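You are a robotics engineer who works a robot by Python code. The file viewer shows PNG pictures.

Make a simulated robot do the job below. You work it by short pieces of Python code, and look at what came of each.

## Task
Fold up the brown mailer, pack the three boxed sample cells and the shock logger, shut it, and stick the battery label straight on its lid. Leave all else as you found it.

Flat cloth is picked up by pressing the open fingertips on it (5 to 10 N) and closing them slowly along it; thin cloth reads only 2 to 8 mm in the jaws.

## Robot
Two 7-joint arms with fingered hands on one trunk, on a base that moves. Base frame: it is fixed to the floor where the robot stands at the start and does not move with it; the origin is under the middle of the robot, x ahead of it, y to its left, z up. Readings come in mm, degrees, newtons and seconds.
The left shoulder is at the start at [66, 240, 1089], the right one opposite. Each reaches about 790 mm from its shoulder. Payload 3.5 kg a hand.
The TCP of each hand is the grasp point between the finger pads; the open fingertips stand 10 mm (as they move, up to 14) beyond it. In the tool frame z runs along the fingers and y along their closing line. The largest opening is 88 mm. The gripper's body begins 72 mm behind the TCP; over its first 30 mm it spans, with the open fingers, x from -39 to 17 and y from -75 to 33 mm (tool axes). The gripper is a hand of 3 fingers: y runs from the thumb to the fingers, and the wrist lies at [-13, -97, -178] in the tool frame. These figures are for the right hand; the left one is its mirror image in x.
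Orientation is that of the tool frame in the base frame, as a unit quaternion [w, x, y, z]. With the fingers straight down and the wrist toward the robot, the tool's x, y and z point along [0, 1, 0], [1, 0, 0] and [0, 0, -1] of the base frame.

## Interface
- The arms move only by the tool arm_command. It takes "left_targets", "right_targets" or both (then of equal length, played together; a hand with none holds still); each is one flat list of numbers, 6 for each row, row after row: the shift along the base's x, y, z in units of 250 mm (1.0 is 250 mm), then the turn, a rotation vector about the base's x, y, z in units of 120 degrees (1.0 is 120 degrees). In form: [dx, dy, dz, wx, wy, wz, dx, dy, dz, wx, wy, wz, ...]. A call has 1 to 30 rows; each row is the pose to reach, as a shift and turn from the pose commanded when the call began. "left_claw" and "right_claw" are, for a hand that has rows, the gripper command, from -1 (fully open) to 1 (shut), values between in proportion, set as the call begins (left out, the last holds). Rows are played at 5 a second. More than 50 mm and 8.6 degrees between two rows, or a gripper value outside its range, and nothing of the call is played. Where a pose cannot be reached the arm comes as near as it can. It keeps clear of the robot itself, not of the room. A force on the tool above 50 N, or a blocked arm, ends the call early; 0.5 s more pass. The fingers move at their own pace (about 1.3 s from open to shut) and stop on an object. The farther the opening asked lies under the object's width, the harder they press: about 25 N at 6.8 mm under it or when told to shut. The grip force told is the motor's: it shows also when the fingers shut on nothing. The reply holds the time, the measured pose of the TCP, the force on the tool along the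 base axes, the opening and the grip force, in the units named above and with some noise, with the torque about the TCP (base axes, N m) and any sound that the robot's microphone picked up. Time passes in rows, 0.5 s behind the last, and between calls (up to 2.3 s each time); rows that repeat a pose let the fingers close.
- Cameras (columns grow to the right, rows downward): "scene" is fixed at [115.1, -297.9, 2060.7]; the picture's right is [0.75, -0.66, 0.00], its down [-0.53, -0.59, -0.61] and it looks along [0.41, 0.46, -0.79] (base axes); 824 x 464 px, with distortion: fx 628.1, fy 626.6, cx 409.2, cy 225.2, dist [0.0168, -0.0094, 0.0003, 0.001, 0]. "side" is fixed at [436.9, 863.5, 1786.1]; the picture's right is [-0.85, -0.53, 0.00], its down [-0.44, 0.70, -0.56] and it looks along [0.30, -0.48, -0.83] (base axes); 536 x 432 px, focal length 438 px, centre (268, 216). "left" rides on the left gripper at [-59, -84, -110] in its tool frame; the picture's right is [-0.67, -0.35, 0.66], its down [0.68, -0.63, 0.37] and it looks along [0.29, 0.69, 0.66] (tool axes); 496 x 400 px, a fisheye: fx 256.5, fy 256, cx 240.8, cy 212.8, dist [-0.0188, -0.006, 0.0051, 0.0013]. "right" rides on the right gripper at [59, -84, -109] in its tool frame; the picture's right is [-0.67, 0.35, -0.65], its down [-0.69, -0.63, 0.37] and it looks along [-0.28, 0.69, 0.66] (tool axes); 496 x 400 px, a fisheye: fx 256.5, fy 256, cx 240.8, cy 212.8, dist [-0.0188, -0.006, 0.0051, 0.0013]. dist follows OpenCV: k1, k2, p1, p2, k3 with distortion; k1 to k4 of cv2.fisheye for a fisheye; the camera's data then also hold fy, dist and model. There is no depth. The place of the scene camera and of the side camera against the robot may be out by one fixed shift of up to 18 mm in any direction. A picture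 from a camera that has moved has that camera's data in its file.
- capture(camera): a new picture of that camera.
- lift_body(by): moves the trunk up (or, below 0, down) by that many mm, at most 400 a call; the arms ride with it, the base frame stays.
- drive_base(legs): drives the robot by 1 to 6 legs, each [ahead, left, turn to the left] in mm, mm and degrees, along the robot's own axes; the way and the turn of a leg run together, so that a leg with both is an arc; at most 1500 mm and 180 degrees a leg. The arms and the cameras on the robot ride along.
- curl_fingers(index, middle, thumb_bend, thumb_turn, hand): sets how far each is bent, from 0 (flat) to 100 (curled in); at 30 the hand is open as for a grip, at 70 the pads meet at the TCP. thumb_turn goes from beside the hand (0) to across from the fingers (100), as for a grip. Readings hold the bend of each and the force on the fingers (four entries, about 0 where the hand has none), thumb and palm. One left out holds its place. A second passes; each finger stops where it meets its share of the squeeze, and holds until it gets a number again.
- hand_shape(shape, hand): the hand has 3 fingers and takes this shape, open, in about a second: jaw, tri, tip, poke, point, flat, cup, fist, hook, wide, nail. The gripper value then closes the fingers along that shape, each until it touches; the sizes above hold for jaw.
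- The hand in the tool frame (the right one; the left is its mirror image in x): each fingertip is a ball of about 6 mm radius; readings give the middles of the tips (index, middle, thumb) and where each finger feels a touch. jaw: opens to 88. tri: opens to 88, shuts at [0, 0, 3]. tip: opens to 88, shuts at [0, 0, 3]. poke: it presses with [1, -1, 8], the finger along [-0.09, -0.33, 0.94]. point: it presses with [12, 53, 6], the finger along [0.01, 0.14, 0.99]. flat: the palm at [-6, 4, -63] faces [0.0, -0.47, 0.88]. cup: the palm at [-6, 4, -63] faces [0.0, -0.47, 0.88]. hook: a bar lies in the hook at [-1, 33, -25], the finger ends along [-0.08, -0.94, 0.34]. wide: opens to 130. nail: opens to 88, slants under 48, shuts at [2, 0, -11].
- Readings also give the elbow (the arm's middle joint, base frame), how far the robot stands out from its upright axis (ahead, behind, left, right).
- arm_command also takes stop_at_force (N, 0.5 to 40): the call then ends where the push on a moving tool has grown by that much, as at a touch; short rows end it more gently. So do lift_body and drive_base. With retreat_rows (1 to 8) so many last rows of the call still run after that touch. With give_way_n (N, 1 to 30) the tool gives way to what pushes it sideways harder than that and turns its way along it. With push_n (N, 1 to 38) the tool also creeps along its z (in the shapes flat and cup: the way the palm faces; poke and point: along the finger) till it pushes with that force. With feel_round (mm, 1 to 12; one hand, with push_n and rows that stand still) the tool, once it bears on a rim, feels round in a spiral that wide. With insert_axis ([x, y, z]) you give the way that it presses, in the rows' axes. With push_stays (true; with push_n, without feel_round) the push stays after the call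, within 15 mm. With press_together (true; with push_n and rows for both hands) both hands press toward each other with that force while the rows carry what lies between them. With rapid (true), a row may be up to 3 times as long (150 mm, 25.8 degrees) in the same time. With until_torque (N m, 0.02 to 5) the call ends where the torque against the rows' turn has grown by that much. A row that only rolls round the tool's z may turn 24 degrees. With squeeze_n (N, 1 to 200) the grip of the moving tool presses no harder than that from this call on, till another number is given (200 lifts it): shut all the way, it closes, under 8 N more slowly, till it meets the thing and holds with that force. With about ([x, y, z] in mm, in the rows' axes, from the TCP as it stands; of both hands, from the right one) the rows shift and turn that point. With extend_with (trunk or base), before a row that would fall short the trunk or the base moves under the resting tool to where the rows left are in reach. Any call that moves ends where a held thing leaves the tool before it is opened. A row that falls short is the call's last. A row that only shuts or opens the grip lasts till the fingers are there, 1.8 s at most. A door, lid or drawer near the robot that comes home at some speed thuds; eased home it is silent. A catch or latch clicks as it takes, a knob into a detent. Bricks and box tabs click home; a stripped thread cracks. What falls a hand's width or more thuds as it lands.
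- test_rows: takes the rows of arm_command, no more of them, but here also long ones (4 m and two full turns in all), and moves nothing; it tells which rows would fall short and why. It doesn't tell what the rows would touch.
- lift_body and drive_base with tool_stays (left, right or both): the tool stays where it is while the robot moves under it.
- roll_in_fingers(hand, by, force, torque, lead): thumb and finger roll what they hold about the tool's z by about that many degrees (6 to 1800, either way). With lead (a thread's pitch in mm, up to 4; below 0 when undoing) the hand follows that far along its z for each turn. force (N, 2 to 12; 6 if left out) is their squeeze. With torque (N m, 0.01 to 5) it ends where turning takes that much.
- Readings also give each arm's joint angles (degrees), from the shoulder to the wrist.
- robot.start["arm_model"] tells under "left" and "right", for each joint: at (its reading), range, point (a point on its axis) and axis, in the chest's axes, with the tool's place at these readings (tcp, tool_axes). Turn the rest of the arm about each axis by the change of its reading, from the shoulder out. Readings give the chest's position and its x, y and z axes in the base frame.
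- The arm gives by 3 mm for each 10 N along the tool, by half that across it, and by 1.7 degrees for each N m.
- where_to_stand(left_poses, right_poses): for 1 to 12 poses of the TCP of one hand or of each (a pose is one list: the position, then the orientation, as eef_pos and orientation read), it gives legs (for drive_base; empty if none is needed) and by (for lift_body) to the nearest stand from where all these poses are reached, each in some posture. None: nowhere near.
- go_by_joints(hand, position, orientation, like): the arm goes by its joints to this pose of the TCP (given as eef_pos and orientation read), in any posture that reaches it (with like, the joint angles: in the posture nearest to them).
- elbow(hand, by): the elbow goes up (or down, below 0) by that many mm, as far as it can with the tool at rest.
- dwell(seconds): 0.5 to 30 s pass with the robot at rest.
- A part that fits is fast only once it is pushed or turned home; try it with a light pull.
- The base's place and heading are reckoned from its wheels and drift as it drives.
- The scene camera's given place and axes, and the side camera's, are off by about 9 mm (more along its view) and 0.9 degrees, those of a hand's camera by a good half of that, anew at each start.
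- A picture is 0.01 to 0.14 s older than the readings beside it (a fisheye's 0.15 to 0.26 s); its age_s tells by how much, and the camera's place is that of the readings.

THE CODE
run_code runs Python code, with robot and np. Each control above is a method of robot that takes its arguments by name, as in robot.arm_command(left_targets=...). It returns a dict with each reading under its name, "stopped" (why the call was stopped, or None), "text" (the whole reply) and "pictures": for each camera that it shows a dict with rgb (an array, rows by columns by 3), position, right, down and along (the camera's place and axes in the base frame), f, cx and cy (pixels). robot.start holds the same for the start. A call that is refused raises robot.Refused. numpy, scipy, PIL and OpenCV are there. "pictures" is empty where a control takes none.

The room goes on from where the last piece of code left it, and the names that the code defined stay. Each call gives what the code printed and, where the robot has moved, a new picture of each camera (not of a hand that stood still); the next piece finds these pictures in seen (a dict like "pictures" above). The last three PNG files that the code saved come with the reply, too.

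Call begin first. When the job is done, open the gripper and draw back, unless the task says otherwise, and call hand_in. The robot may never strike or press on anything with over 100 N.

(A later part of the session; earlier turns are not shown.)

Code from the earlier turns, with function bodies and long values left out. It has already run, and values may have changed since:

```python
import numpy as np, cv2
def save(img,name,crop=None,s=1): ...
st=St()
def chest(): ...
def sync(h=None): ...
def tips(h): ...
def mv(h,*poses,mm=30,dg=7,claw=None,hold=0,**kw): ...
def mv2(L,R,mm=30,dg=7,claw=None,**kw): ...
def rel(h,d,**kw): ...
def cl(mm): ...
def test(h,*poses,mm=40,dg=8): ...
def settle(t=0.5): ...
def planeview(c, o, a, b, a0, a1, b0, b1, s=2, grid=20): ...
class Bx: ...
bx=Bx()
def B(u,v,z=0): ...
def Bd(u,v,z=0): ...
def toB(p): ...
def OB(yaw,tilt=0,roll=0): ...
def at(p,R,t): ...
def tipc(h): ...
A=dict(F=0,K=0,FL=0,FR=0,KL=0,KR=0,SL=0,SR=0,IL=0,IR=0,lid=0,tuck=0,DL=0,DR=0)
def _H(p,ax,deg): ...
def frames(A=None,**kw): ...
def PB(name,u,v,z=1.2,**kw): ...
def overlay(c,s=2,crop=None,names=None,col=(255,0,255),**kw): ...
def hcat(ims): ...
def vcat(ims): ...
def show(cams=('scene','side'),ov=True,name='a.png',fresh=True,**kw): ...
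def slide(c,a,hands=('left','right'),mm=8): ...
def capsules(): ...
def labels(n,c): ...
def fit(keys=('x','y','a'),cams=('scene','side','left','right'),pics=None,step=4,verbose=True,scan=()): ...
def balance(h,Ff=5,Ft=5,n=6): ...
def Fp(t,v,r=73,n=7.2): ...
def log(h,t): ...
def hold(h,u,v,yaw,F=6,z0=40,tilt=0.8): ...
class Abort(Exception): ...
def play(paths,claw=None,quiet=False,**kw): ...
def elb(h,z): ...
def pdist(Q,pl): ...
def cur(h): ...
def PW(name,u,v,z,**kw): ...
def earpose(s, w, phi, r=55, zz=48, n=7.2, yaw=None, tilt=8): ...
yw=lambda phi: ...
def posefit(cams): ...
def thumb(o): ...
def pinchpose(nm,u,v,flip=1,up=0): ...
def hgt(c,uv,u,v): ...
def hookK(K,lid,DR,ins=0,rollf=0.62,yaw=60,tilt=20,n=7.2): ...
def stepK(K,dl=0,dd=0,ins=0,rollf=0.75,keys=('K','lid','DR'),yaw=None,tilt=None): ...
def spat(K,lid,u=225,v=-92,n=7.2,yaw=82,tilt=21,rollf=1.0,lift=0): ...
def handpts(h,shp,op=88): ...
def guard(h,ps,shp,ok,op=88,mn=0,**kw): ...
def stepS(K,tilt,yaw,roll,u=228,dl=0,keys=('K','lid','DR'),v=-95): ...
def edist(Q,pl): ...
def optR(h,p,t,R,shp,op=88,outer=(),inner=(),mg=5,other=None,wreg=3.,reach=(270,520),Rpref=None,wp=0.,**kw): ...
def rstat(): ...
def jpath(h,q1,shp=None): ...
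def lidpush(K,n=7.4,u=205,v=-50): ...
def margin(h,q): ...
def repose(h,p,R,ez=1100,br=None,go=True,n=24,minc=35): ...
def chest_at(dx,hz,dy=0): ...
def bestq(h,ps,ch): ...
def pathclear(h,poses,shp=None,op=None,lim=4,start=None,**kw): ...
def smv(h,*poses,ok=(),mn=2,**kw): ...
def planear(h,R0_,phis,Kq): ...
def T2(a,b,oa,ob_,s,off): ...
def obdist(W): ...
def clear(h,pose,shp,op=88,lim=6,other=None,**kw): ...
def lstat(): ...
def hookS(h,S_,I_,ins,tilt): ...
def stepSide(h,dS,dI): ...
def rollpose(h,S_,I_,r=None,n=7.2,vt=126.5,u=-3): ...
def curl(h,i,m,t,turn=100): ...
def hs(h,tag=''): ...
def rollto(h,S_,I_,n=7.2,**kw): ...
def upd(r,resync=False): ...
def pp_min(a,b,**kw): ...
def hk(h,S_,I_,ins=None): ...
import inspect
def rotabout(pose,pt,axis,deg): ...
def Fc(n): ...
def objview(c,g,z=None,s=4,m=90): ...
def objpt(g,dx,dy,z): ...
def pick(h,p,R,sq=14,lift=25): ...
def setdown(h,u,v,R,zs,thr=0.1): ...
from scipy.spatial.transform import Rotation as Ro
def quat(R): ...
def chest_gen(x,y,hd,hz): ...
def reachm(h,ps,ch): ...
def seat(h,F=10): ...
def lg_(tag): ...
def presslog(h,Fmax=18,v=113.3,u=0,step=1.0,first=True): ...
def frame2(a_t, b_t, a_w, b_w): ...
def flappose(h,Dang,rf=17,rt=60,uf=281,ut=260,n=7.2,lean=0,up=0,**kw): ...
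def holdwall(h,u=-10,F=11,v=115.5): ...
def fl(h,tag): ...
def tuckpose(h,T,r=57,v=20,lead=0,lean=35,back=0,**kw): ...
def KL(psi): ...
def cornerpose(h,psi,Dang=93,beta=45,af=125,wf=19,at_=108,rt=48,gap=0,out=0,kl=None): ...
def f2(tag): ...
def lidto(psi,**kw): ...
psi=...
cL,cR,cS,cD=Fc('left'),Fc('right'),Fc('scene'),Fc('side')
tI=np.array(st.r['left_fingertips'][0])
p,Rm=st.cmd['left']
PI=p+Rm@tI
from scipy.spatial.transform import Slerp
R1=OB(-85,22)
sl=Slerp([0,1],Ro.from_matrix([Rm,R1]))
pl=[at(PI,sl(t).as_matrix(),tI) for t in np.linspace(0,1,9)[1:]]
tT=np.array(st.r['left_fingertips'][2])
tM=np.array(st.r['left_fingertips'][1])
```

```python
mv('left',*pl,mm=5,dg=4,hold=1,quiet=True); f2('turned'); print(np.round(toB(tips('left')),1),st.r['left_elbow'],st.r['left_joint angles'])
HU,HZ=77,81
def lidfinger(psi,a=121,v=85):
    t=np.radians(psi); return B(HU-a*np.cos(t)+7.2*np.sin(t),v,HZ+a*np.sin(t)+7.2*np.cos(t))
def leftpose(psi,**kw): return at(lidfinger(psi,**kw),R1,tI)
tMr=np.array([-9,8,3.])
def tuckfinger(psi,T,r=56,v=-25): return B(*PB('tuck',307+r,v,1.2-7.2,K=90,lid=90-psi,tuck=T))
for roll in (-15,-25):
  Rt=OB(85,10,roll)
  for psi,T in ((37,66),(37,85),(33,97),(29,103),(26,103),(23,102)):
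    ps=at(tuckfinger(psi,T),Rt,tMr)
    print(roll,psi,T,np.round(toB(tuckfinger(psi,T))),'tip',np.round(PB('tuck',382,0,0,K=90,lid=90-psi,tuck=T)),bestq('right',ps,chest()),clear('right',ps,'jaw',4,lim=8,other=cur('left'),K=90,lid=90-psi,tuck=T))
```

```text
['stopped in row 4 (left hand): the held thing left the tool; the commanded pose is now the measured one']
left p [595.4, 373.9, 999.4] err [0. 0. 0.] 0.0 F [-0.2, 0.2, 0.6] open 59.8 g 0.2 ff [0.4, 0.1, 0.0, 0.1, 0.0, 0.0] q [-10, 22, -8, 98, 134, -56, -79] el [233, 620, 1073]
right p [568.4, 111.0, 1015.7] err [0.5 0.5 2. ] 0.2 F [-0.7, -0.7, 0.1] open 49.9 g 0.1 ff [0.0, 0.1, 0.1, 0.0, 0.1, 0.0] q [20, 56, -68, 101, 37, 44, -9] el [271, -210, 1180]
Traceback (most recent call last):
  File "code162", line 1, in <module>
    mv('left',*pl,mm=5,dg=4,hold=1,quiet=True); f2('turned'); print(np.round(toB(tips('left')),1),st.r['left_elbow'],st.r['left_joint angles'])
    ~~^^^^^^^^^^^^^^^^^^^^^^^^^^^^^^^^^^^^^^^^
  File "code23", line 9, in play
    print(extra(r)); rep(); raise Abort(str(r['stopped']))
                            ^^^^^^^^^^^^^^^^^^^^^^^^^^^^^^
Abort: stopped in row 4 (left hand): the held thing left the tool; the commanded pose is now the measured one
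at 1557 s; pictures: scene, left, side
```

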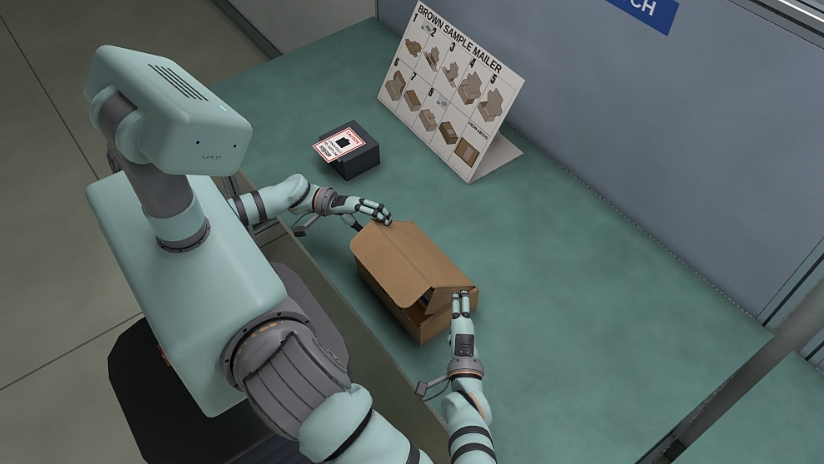

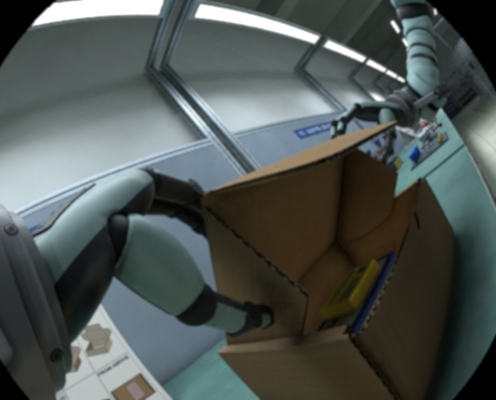

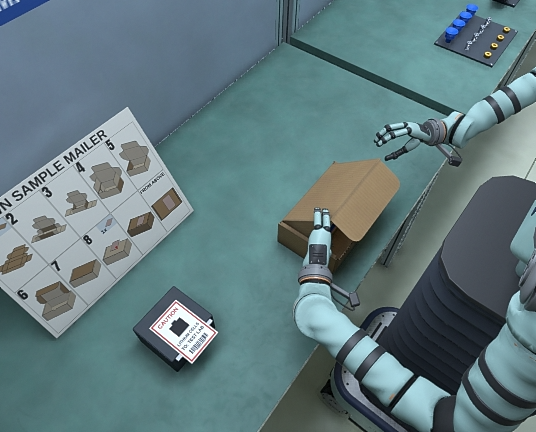

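```python
sync(); print(st.r['left_fingertips'],st.r['left_bend'],np.round(toB(tips('left')),1))
tI=np.array(st.r['left_fingertips'][0]); p,Rm=st.cmd['left']
sl=Slerp([0,1],Ro.from_matrix([Rm,R1]))
pl=[at(PI,sl(t).as_matrix(),tI) for t in np.linspace(0,1,8)[1:]]
mv('left',*pl,mm=5,dg=4,hold=1,quiet=True); f2('turned'); print(np.round(toB(tips('left')),1),st.r['left_elbow'],st.r['left_joint angles'],st.r['left_fingertips'])
HU,HZ=77,81
def lidfinger(psi,a=121,v=85):
    t=np.radians(psi); return B(HU-a*np.cos(t)+7.2*np.sin(t),v,HZ+a*np.sin(t)+7.2*np.cos(t))
def leftpose(psi,**kw): return at(lidfinger(psi,**kw),R1,tI)
tMr=np.array([-9,8,3.])
def tuckfinger(psi,T,r=56,v=-25): return B(*PB('tuck',307+r,v,1.2-7.2,K=90,lid=90-psi,tuck=T))
for roll in (-15,-25):
  Rt=OB(85,10,roll)
  for psi,T in ((37,66),(37,85),(33,97),(29,103),(26,103),(23,102)):
    ps=at(tuckfinger(psi,T),Rt,tMr)
    print(roll,psi,T,np.round(toB(tuckfinger(psi,T))),'tip',np.round(PB('tuck',382,0,0,K=90,lid=90-psi,tuck=T)),bestq('right',ps,chest()),clear('right',ps,'jaw',4,lim=8,other=cur('left'),K=90,lid=90-psi,tuck=T))
```

```text
[[-4.8, 36.4, 2.1], [10.0, 30.5, 4.0], [1.3, -38.6, 2.6]] [43.0, 47.0, 42.0, 100.0] [[-13.1  83.9 167.6]
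 [ -2.2  93.1 160.4]
 [-35.3 119.2 105. ]]
turned L [1.9, 0.0, 0.0, 0.0, 0.1, 0.0] [1.1, 0.1, 1.9] R [0.0, 0.0, 0.0, 0.0, 0.1, 0.1] [0.1, -0.1, -0.4]
[[-14.7  95.1 156.4]
 [ -1.3  91.1 157.4]
 [-16.  154.6 132.8]] [375.6, 701.4, 1155.2] [15.6, 47.3, -27.1, 100.4, 120.8, -69.8, -48.8] [[-2.9, 25.2, 3.0], [10.0, 30.5, 4.0], [1.3, -38.6, 2.6]]
-15 37 66 [-96. -25. 152.] tip [-110.    0.  137.] (19, 4) {'index2-tuck': 3.5, 'middle2-tuck': 0.1, 'thumb2-tuck': 1.5}
-15 37 85 [-87. -25. 136.] tip [-95.   0. 118.] (23, 4) {'index2-tuck': 7.7, 'middle2-tuck': 0.1, 'thumb2-tuck': 5.0}
-15 33 97 [-81. -25. 117.] tip [-84.   0.  97.] (27, 4) {'middle2-tuck': 0.1, 'thumb2-tuck': 7.5}
-15 29 103 [-78. -25. 103.] tip [-77.   0.  83.] (29, 4) {'middle1-tuck': 6.0, 'middle2-tuck': 0.1}
-15 26 103 [-78. -25.  95.] tip [-77.   0.  75.] (31, 4) {'index2-F': 5.9, 'middle2-F': 6.8, 'thumb2-F': 3.5, 'middle1-tuck': 5.3, 'middle2-tuck': 0.1}
-15 23 102 [-80. -25.  87.] tip [-78.   0.  67.] (31, 4) {'index2-F': 3.2, 'middle2-F': -0.9, 'thumb2-F': 0.0, 'middle1-tuck': 4.8, 'middle2-tuck': 0.1}
-25 37 66 [-96. -25. 152.] tip [-110.    0.  137.] (16, 4) {'index2-tuck': 1.1, 'middle2-tuck': 0.1, 'thumb2-tuck': -0.0}
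-25 37 85 [-87. -25. 136.] tip [-95.   0. 118.] (20, 4) {'index2-tuck': 5.5, 'middle2-tuck': 0.1, 'thumb2-tuck': 3.7}
-25 33 97 [-81. -25. 117.] tip [-84.   0.  97.] (24, 4) {'middle2-tuck': 0.1, 'thumb2-tuck': 6.5}
-25 29 103 [-78. -25. 103.] tip [-77.   0.  83.] (27, 4) {'middle1-tuck': 7.8, 'middle2-tuck': 0.1}
-25 26 103 [-78. -25.  95.] tip [-77.   0.  75.] (28, 4) {'index2-F': 3.7, 'middle2-F': 6.8, 'thumb2-F': 2.0, 'middle1-tuck': 7.2, 'middle2-tuck': 0.1}
-25 23 102 [-80. -25.  87.] tip [-78.   0.  67.] (29, 2) {'index2-F': 2.2, 'middle2-F': -0.9, 'thumb2-F': -0.4, 'middle1-tuck': 6.8, 'middle2-tuck': 0.1}
at 1561 s; pictures: scene, left, side
```

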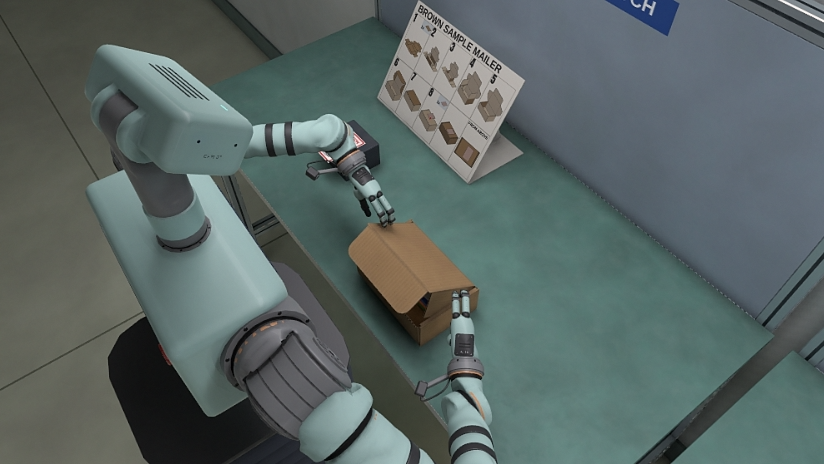

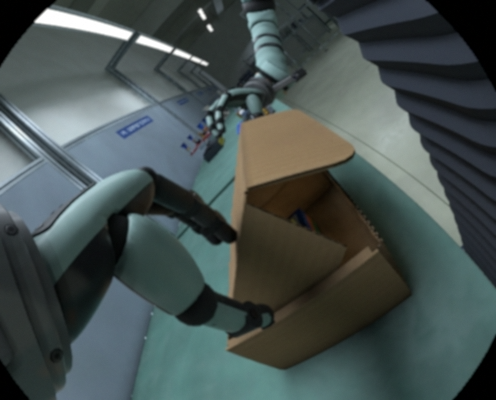

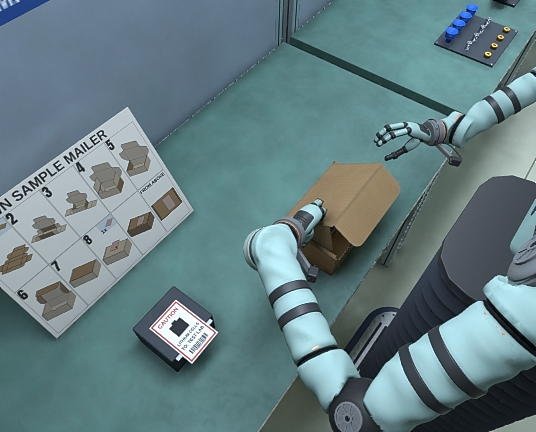

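```python
A.update(K=90,lid=54,tuck=66)
Rt=OB(85,10,-12)
def rp(psi,T,r=52,v=-25): return at(tuckfinger(psi,T,r=r,v=v),Rt,tMr)
ps=[(B(-90,-190,190),OB(75,20,-12)),at(B(-122,-60,172),Rt,tMr),rp(36,52)]
print(test('right',*ps,rp(36,85),rp(31,103),rp(24,102,r=42)))
smv('right',*ps,claw=cl(4),mm=20,dg=6,mn=4,hold=2); print(st.r['right_joint angles'],st.r['right_elbow'],st.r['right_fingertips'])
tI=np.array(st.r['left_fingertips'][0]); print(tI,st.r['left_bend'])
for psi,T,vv in ((36,68,92),(35.5,78,90),(35,88,88),(33.5,97,86),(32,102,85)):
    mv2([leftpose(psi,v=vv)],[rp(psi,T)],mm=4,quiet=True)
    if f2((psi,T))>4: break
settle()
print(np.round(toB(tips('left')),1).tolist(),np.round(toB(tips('right')),1).tolist())
A.update(lid=90-psi,tuck=T)
cL,cR,cS,cD=Fc('left'),Fc('right'),Fc('scene'),Fc('side')
save(hcat([overlay(cL,4,(200,80,448,330)),overlay(cR,4,(60,80,308,330))]),'a.png')
save(hcat([cv2.resize(cL['rgb'][80:330,200:448],None,fx=4,fy=4,interpolation=cv2.INTER_CUBIC),cv2.resize(cR['rgb'][80:330,60:308],None,fx=4,fy=4,interpolation=cv2.INTER_CUBIC)]),'b.png')
```

```text
every row is in reach
right fingertips at the last pose, as now bent (base frame): [[521.0, 278.0, 964.0], [534.0, 274.0, 967.0], [514.0, 214.0, 955.0]]
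[39.5, 41.7, -70.1, 127.0, 50.7, -54.8, 17.0] [376.5, -150.6, 1180.9] [[6.2, 7.9, 3.1], [-9.5, 7.8, 3.0], [-0.1, -9.2, 3.8]]
[-2.3 23.9  4.7] [53.0, 47.0, 42.0, 100.0]
(36, 68) L [0.0, 0.0, 0.0, 0.0, 0.1, 0.1] [0.0, -0.2, 0.9] R [0.0, 1.0, 0.0, 0.0, 0.0, 0.1] [-1.1, -0.6, 0.4]
(35.5, 78) L [0.0, 0.0, 0.1, 0.0, 0.0, 0.0] [-0.6, -0.2, 0.1] R [0.0, 1.8, 0.1, 0.1, 0.1, 0.0] [-0.7, -0.2, 1.2]
(35, 88) L [0.1, 0.0, 0.1, 0.0, 0.0, 0.1] [0.9, 0.3, 1.1] R [0.0, 2.6, 0.0, 0.0, 0.0, 0.0] [-2.0, -0.3, 2.7]
(33.5, 97) L [0.0, 0.1, 0.1, 0.0, 0.0, 0.0] [-1.5, 0.5, -0.5] R [0.1, 2.9, 0.0, 0.1, 0.0, 0.0] [-2.6, -1.2, 3.1]
(32, 102) L [0.0, 0.1, 0.0, 0.0, 0.0, 0.1] [0.7, -0.4, -0.6] R [0.0, 3.0, 0.1, 0.1, 0.0, 0.1] [-2.6, -0.5, 1.4]
[[-21.4, 85.8, 152.2], [-9.3, 80.5, 155.4], [-23.8, 144.1, 130.8]] [[-90.9, -21.8, 111.7], [-77.1, -22.7, 115.8], [-86.2, -39.2, 109.4]]
at 1571 s; pictures: scene, right, left, side, a.png, b.png
```

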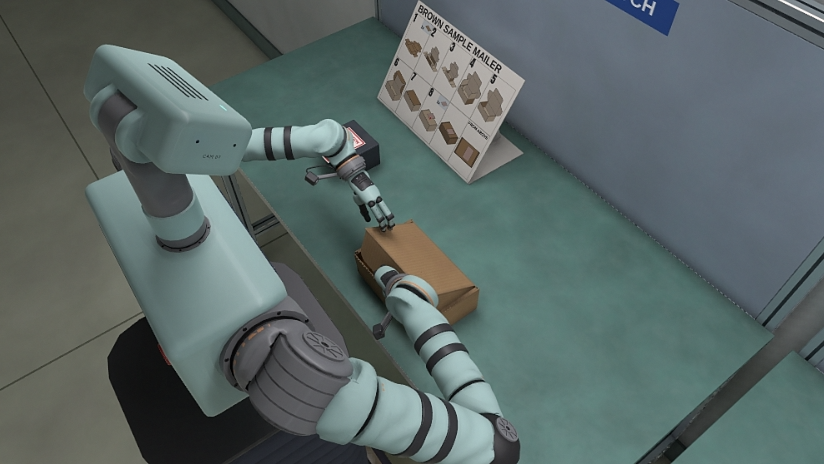

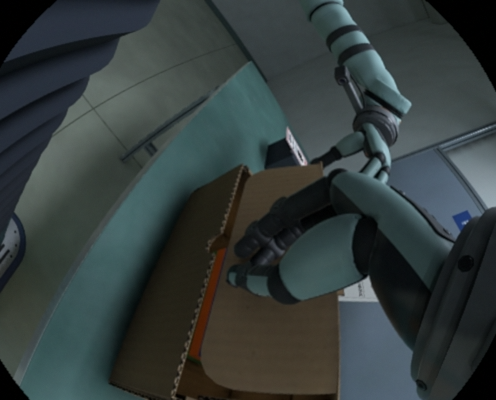

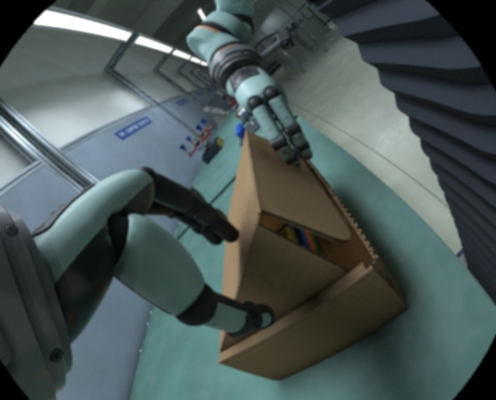

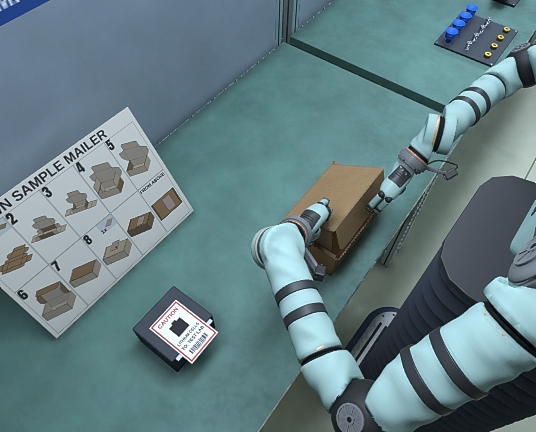

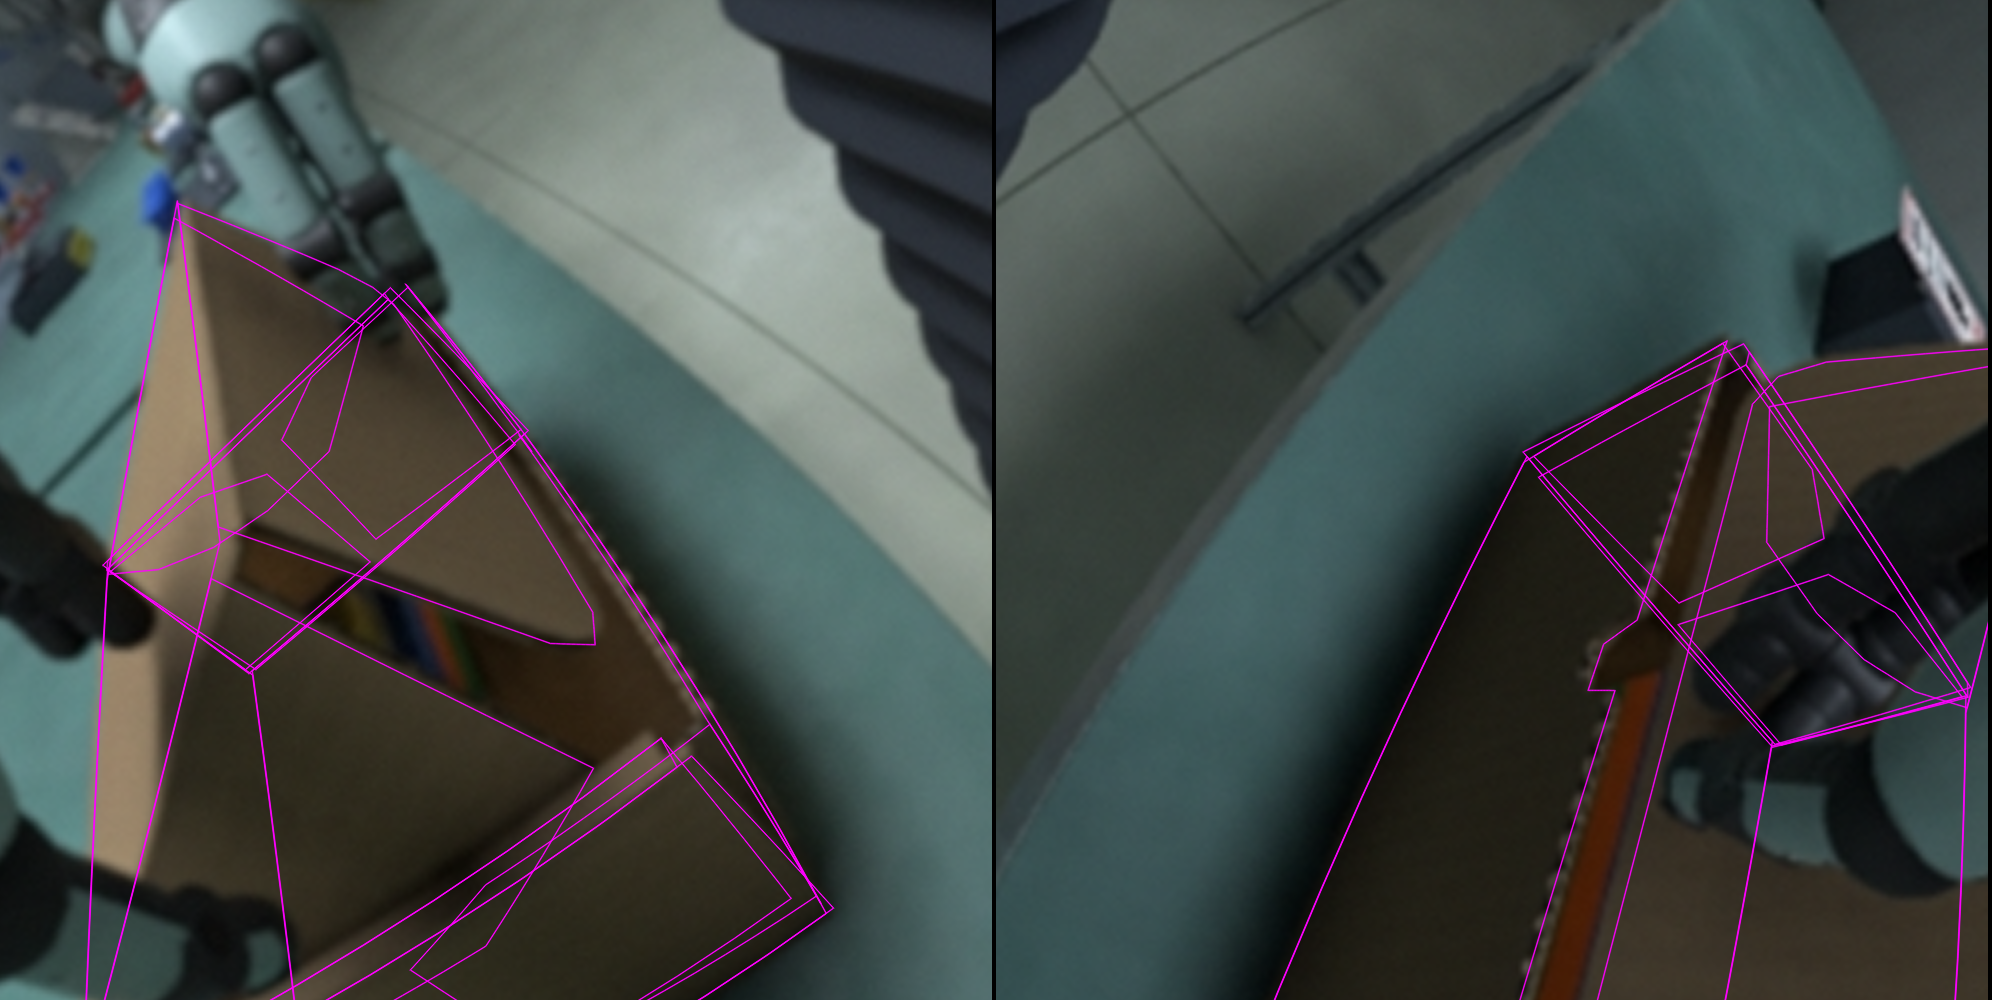

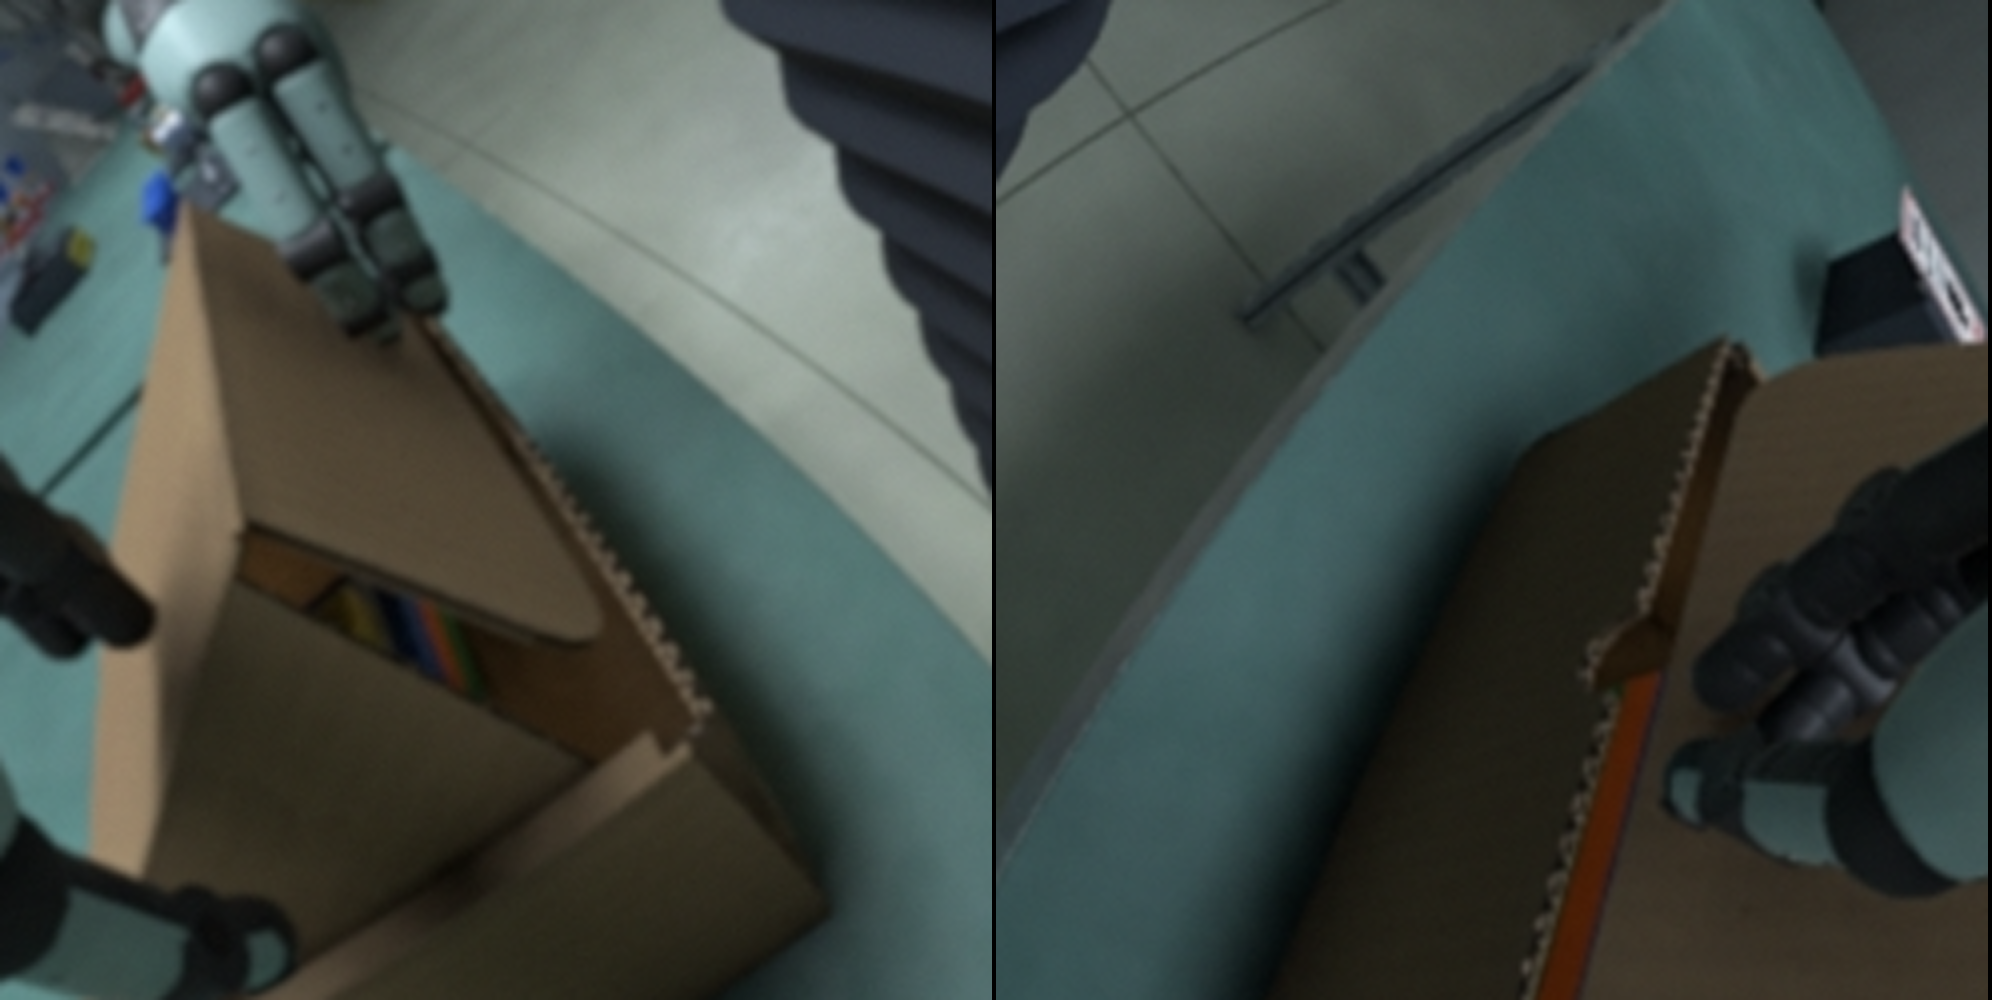

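```python
for psi,fz,fu in ((29.5,108,-78.5),(27,104,-79),(24.5,102,-79.5),(22,101,-79.5)):
    mv2([leftpose(psi)],[at(B(fu,-25,fz),Rt,tMr)],mm=4,quiet=True)
    if f2((psi,fz))>5: break
settle()
print(np.round(toB(tips('left')),1).tolist(),np.round(toB(tips('right')),1).tolist())
cL,cR=Fc('left'),Fc('right')
save(hcat([cv2.resize(cL['rgb'][80:330,200:448],None,fx=4,fy=4,interpolation=cv2.INTER_CUBIC),cv2.resize(cR['rgb'][120:370,60:308],None,fx=4,fy=4,interpolation=cv2.INTER_CUBIC)]),'b.png')
```

```text
(29.5, 108) L [0.1, 0.0, 0.0, 0.0, 0.1, 0.0] [-0.1, -0.1, 0.1] R [0.0, 2.2, 0.0, 0.0, 0.1, 0.0] [-2.3, 0.7, 1.9]
(27, 104) L [2.2, 0.0, 0.0, 0.0, 0.0, 0.0] [0.7, 0.0, 1.9] R [0.0, 2.2, 0.0, 0.1, 0.0, 0.0] [-2.1, 0.2, -0.2]
(24.5, 102) L [2.5, 0.0, 0.0, 0.1, 0.0, 0.0] [2.8, 0.0, 2.0] R [0.0, 2.4, 0.1, 0.0, 0.1, 0.0] [-2.7, 0.3, -0.4]
(22, 101) L [2.8, 0.0, 0.1, 0.0, 0.0, 0.1] [1.7, 0.1, 2.5] R [0.1, 0.4, 0.0, 0.0, 0.0, 0.1] [-1.4, -0.4, 0.0]
[[-32.3, 85.6, 132.8], [-20.3, 81.0, 135.4], [-34.4, 144.5, 110.5]] [[-95.6, -22.8, 96.9], [-79.5, -24.3, 98.9], [-90.8, -40.2, 94.6]]
at 1575 s; pictures: scene, right, left, side, b.png
```

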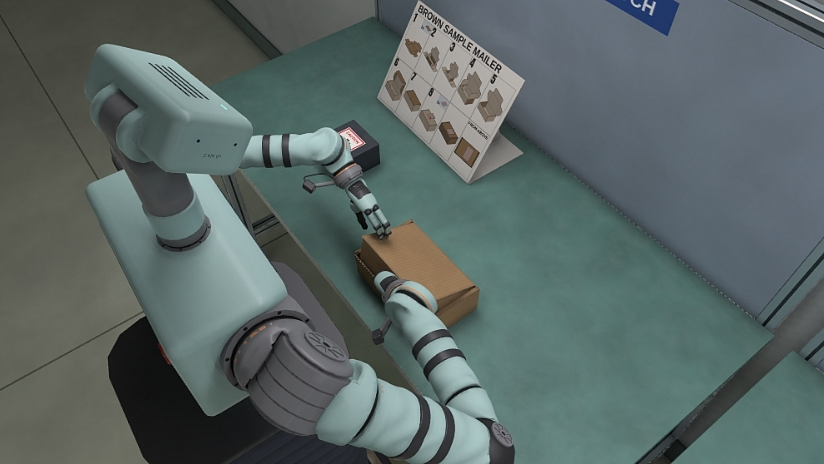

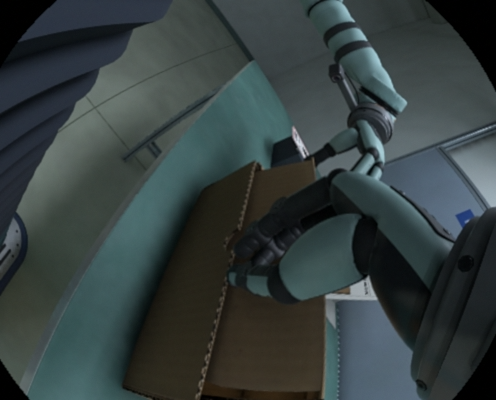

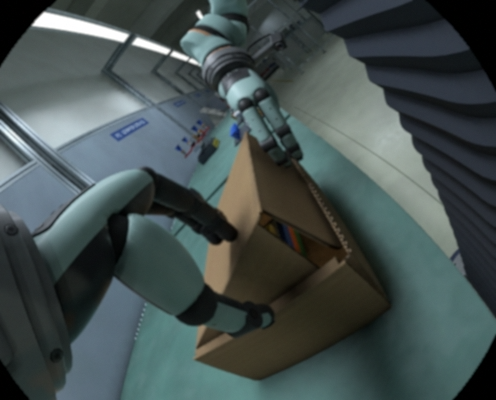

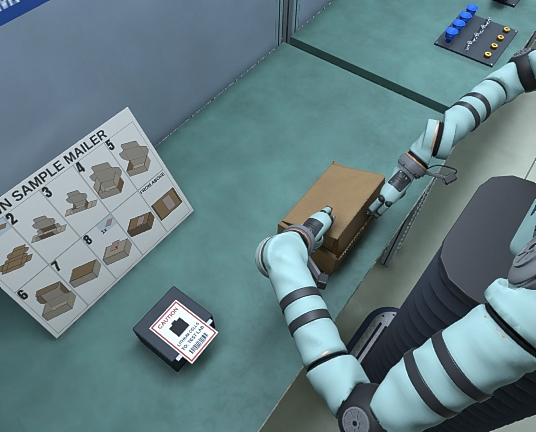

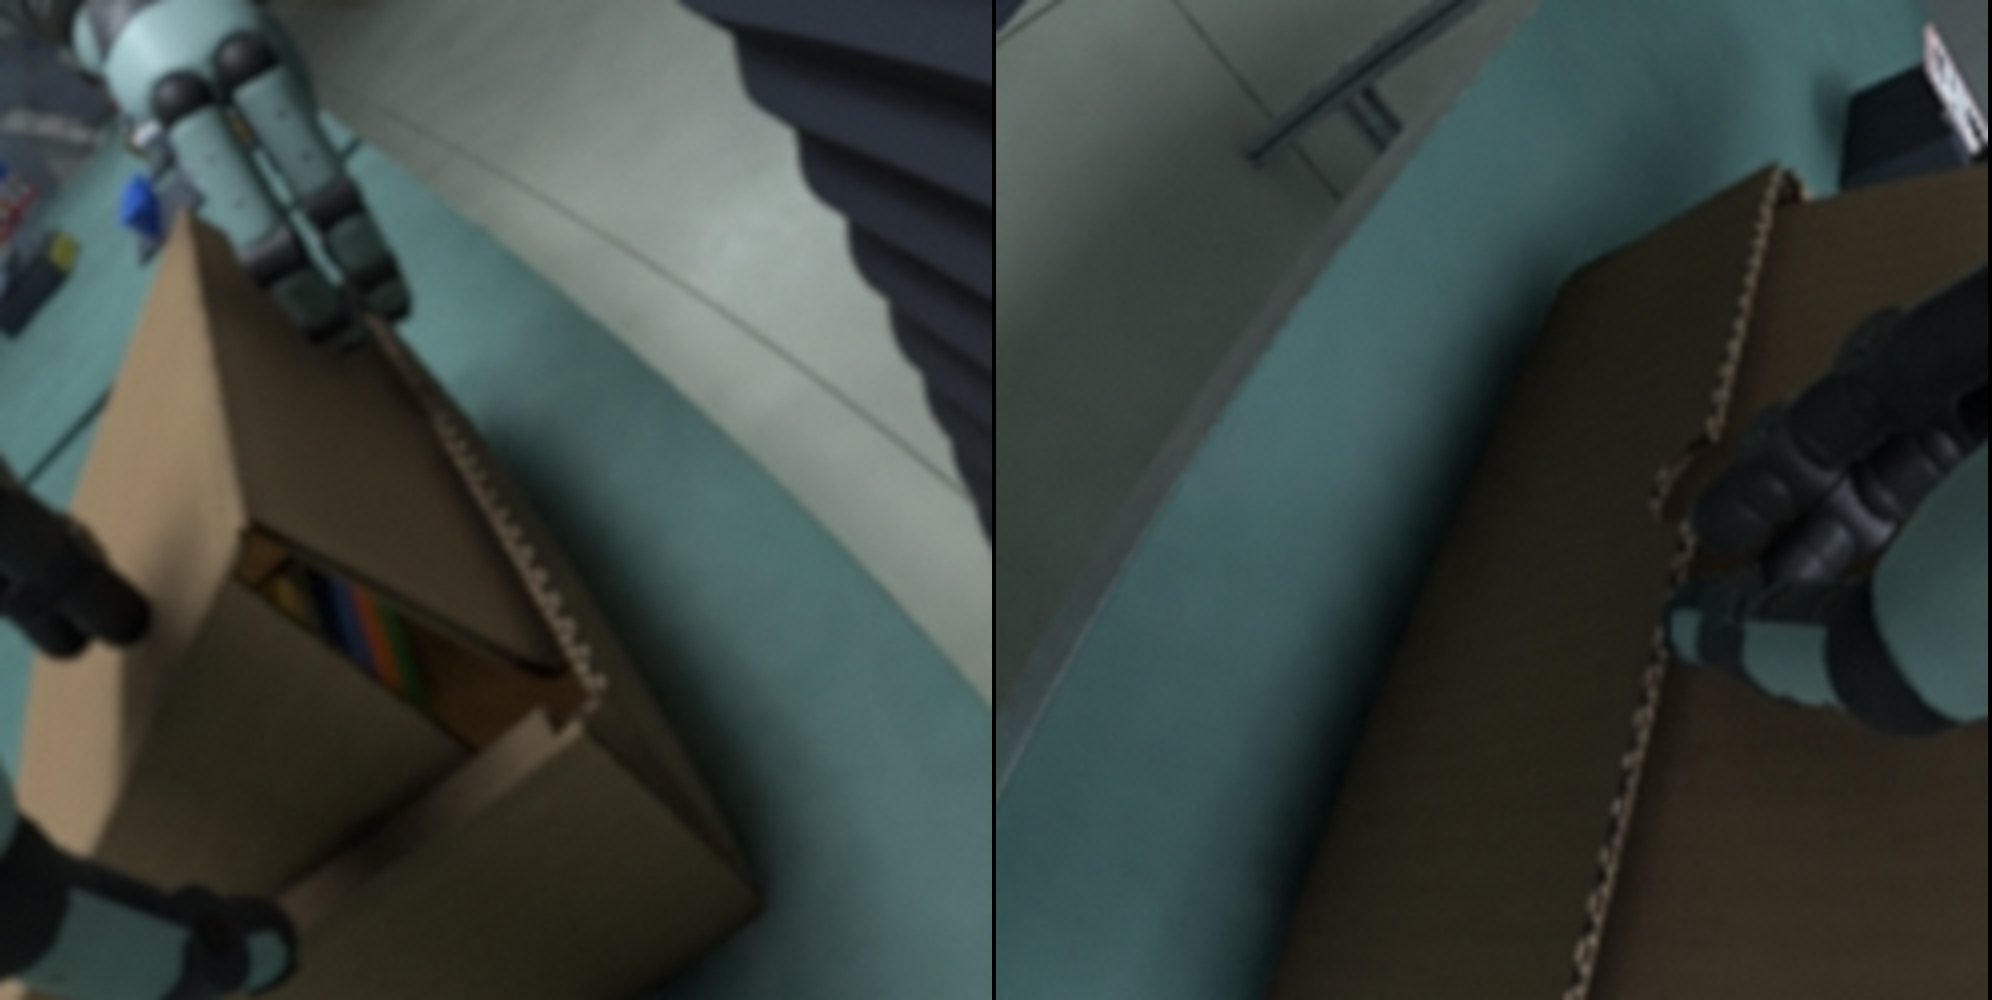

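```python
rel('right',Bd(-12,0,3),mm=5,quiet=True); f2('r off')
rel('right',Bd(-15,-40,50),mm=15,quiet=True)
A.update(lid=68,tuck=100)
smv('right',(B(-40,-200,150),OB(80,20)),mm=25,dg=6,mn=4)
for psi in (18,14,10,7,5,3,1.5,0,-1.2,-2.4):
    mv('left',leftpose(psi,a=124,v=82),mm=4,quiet=True); f=f2(psi); print('   ',np.round(toB(tips('left'))[:2],1).tolist())
    if sum(st.r['left_finger forces'])>6: break
settle()
cL,cR,cS,cD=Fc('left'),Fc('right'),Fc('scene'),Fc('side')
save(hcat([cv2.resize(cL['rgb'],None,fx=2,fy=2,interpolation=cv2.INTER_CUBIC),cv2.resize(cR['rgb'],None,fx=2,fy=2,interpolation=cv2.INTER_CUBIC)]),'a.png')
```

```text
r off L [2.3, 0.0, 0.0, 0.0, 0.0, 0.1] [2.4, -0.1, 1.5] R [0.0, 0.0, 0.0, 0.1, 0.0, 0.0] [-0.6, 0.2, 0.2]
18 L [1.9, 0.0, 0.1, 0.1, 0.1, 0.1] [2.0, 0.2, 2.2] R [0.0, 0.0, 0.0, 0.0, 0.0, 0.0] [-1.1, 0.5, 0.7]
    [[-37.6, 83.0, 127.4], [-25.9, 76.6, 130.2]]
14 L [2.3, 0.0, 0.1, 0.0, 0.0, 0.1] [1.9, -1.4, 1.2] R [0.0, 0.1, 0.1, 0.1, 0.0, 0.1] [-0.4, -0.6, 0.0]
    [[-39.2, 82.3, 119.6], [-27.5, 75.8, 122.4]]
10 L [2.2, 0.1, 0.1, 0.0, 0.0, 0.0] [0.1, -0.1, 2.9] R [0.0, 0.0, 0.1, 0.1, 0.0, 0.1] [0.1, -0.4, 0.3]
    [[-44.6, 82.2, 111.4], [-32.9, 75.8, 114.2]]
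7 L [2.0, 0.0, 0.0, 0.0, 0.0, 0.0] [0.2, -0.2, 1.6] R [0.1, 0.1, 0.0, 0.0, 0.0, 0.0] [-0.4, -0.2, -0.3]
    [[-44.7, 80.3, 105.2], [-32.0, 75.9, 107.7]]
5 L [1.9, 0.0, 0.0, 0.0, 0.0, 0.1] [0.4, 0.6, 1.7] R [0.1, 0.0, 0.0, 0.1, 0.0, 0.1] [-0.4, -1.1, 0.1]
    [[-45.4, 80.0, 100.6], [-33.2, 74.6, 103.7]]
3 L [1.7, 0.0, 0.0, 0.0, 0.1, 0.0] [0.8, 0.2, 2.5] R [0.0, 0.1, 0.0, 0.0, 0.0, 0.0] [-0.8, -0.5, -0.2]
    [[-45.5, 80.7, 95.2], [-33.3, 75.2, 98.3]]
1.5 L [1.7, 0.0, 0.0, 0.0, 0.1, 0.0] [1.0, -0.1, 1.2] R [0.1, 0.0, 0.0, 0.0, 0.0, 0.0] [-0.2, 0.9, 0.0]
    [[-46.4, 81.5, 91.1], [-34.1, 76.1, 94.2]]
0 L [1.7, 0.0, 0.0, 0.0, 0.0, 0.1] [0.1, -0.3, 0.9] R [0.0, 0.1, 0.0, 0.0, 0.0, 0.0] [0.1, 0.4, -0.6]
    [[-46.0, 80.9, 88.9], [-33.8, 75.4, 92.0]]
-1.2 L [1.8, 0.1, 0.0, 0.1, 0.0, 0.0] [0.3, -0.7, 1.1] R [0.0, 0.1, 0.0, 0.1, 0.0, 0.0] [-0.4, -0.2, -1.2]
    [[-47.0, 80.9, 87.4], [-34.6, 75.3, 90.3]]
-2.4 L [1.7, 0.0, 0.1, 0.1, 0.0, 0.0] [0.3, 0.0, 2.3] R [0.0, 0.0, 0.1, 0.0, 0.1, 0.0] [-0.4, -0.6, -0.5]
    [[-46.9, 82.0, 84.2], [-34.6, 76.4, 87.0]]
at 1587 s; pictures: scene, right, left, side, a.png
```

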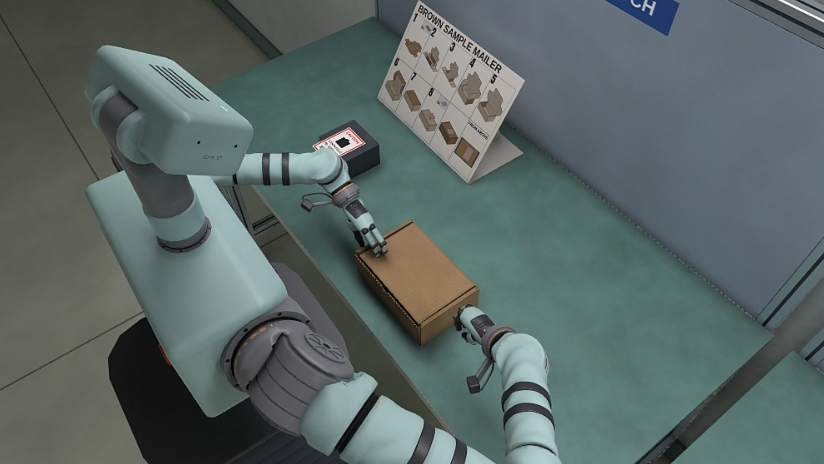

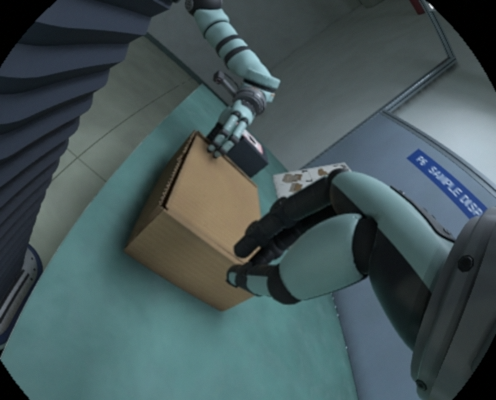

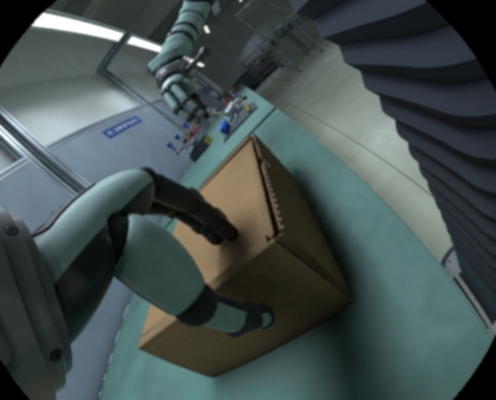

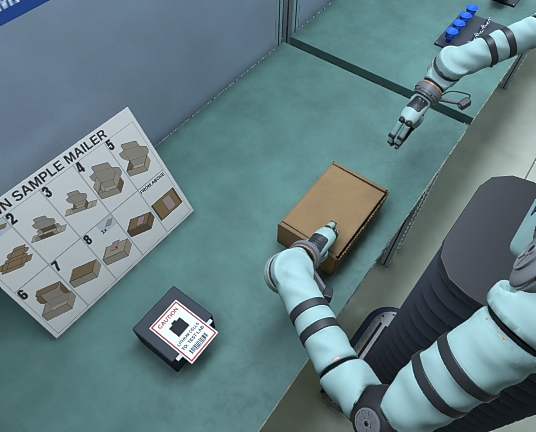

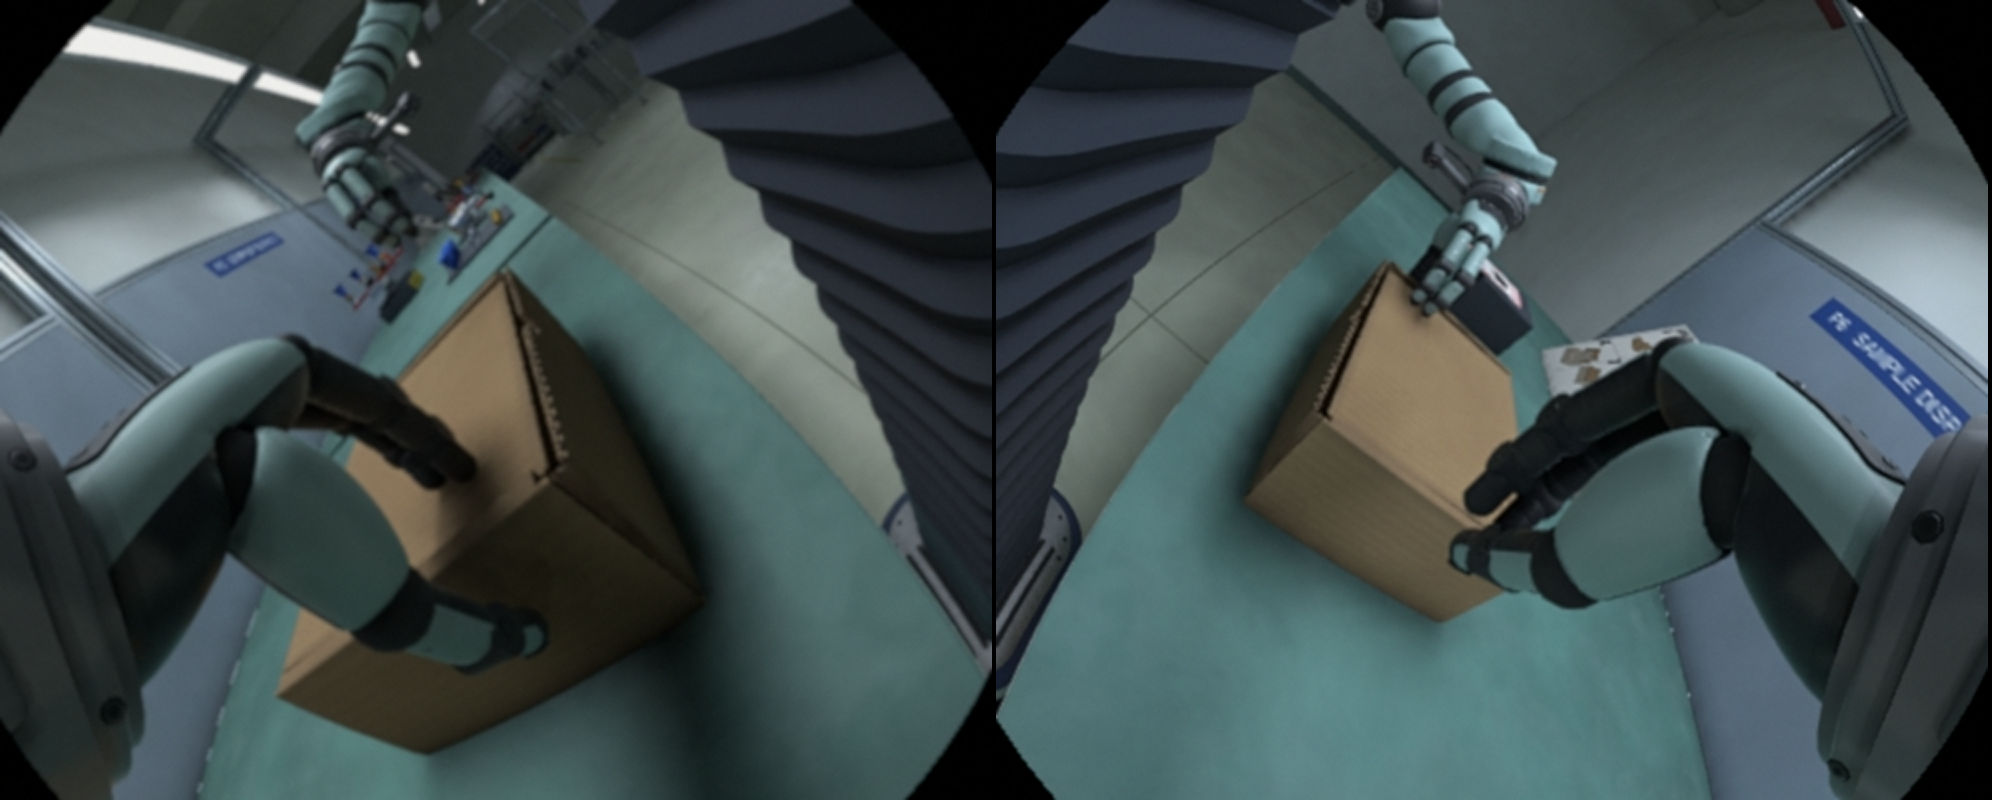

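```python
for psi in (-1.5,0,2,5):
    mv('left',leftpose(psi,a=124,v=82),mm=4,quiet=True); f2(psi)
rel('left',Bd(0,20,50),mm=15,quiet=True)
A.update(K=90,lid=92,tuck=90,DL=89,DR=89)
smv('left',(B(-40,200,150),OB(-80,20)),mm=25,dg=6,mn=4)
upd(robot.dwell(seconds=3))
cL,cR,cS,cD=Fc('left'),Fc('right'),Fc('scene'),Fc('side')
save(hcat([cv2.resize(cL['rgb'],None,fx=2,fy=2,interpolation=cv2.INTER_CUBIC),cv2.resize(cR['rgb'],None,fx=2,fy=2,interpolation=cv2.INTER_CUBIC)]),'a.png')
save(hcat([planeview(c_,B(0,0,81),Bd(0,-1,0),Bd(1,0,0),-135,135,-100,100,3,20) for c_ in (cS,cD)]),'b.png')
```

```text
-1.5 L [0.0, 0.1, 0.0, 0.0, 0.0, 0.0] [0.0, -0.4, 0.2] R [0.0, 0.1, 0.0, 0.0, 0.1, 0.1] [-0.7, 0.1, 0.0]
0 L [0.0, 0.0, 0.1, 0.0, 0.1, 0.1] [0.6, -0.7, 0.1] R [0.1, 0.1, 0.1, 0.1, 0.0, 0.0] [0.3, -0.5, -0.3]
2 L [0.0, 0.1, 0.1, 0.0, 0.0, 0.0] [-0.2, -0.3, -0.1] R [0.1, 0.0, 0.1, 0.1, 0.1, 0.1] [-0.4, -0.1, -1.4]
5 L [0.0, 0.1, 0.0, 0.1, 0.0, 0.1] [-0.1, -1.0, 0.0] R [0.0, 0.0, 0.0, 0.0, 0.0, 0.1] [0.0, -0.2, 0.2]
at 1596 s; pictures: scene, left, side, a.png, b.png
```

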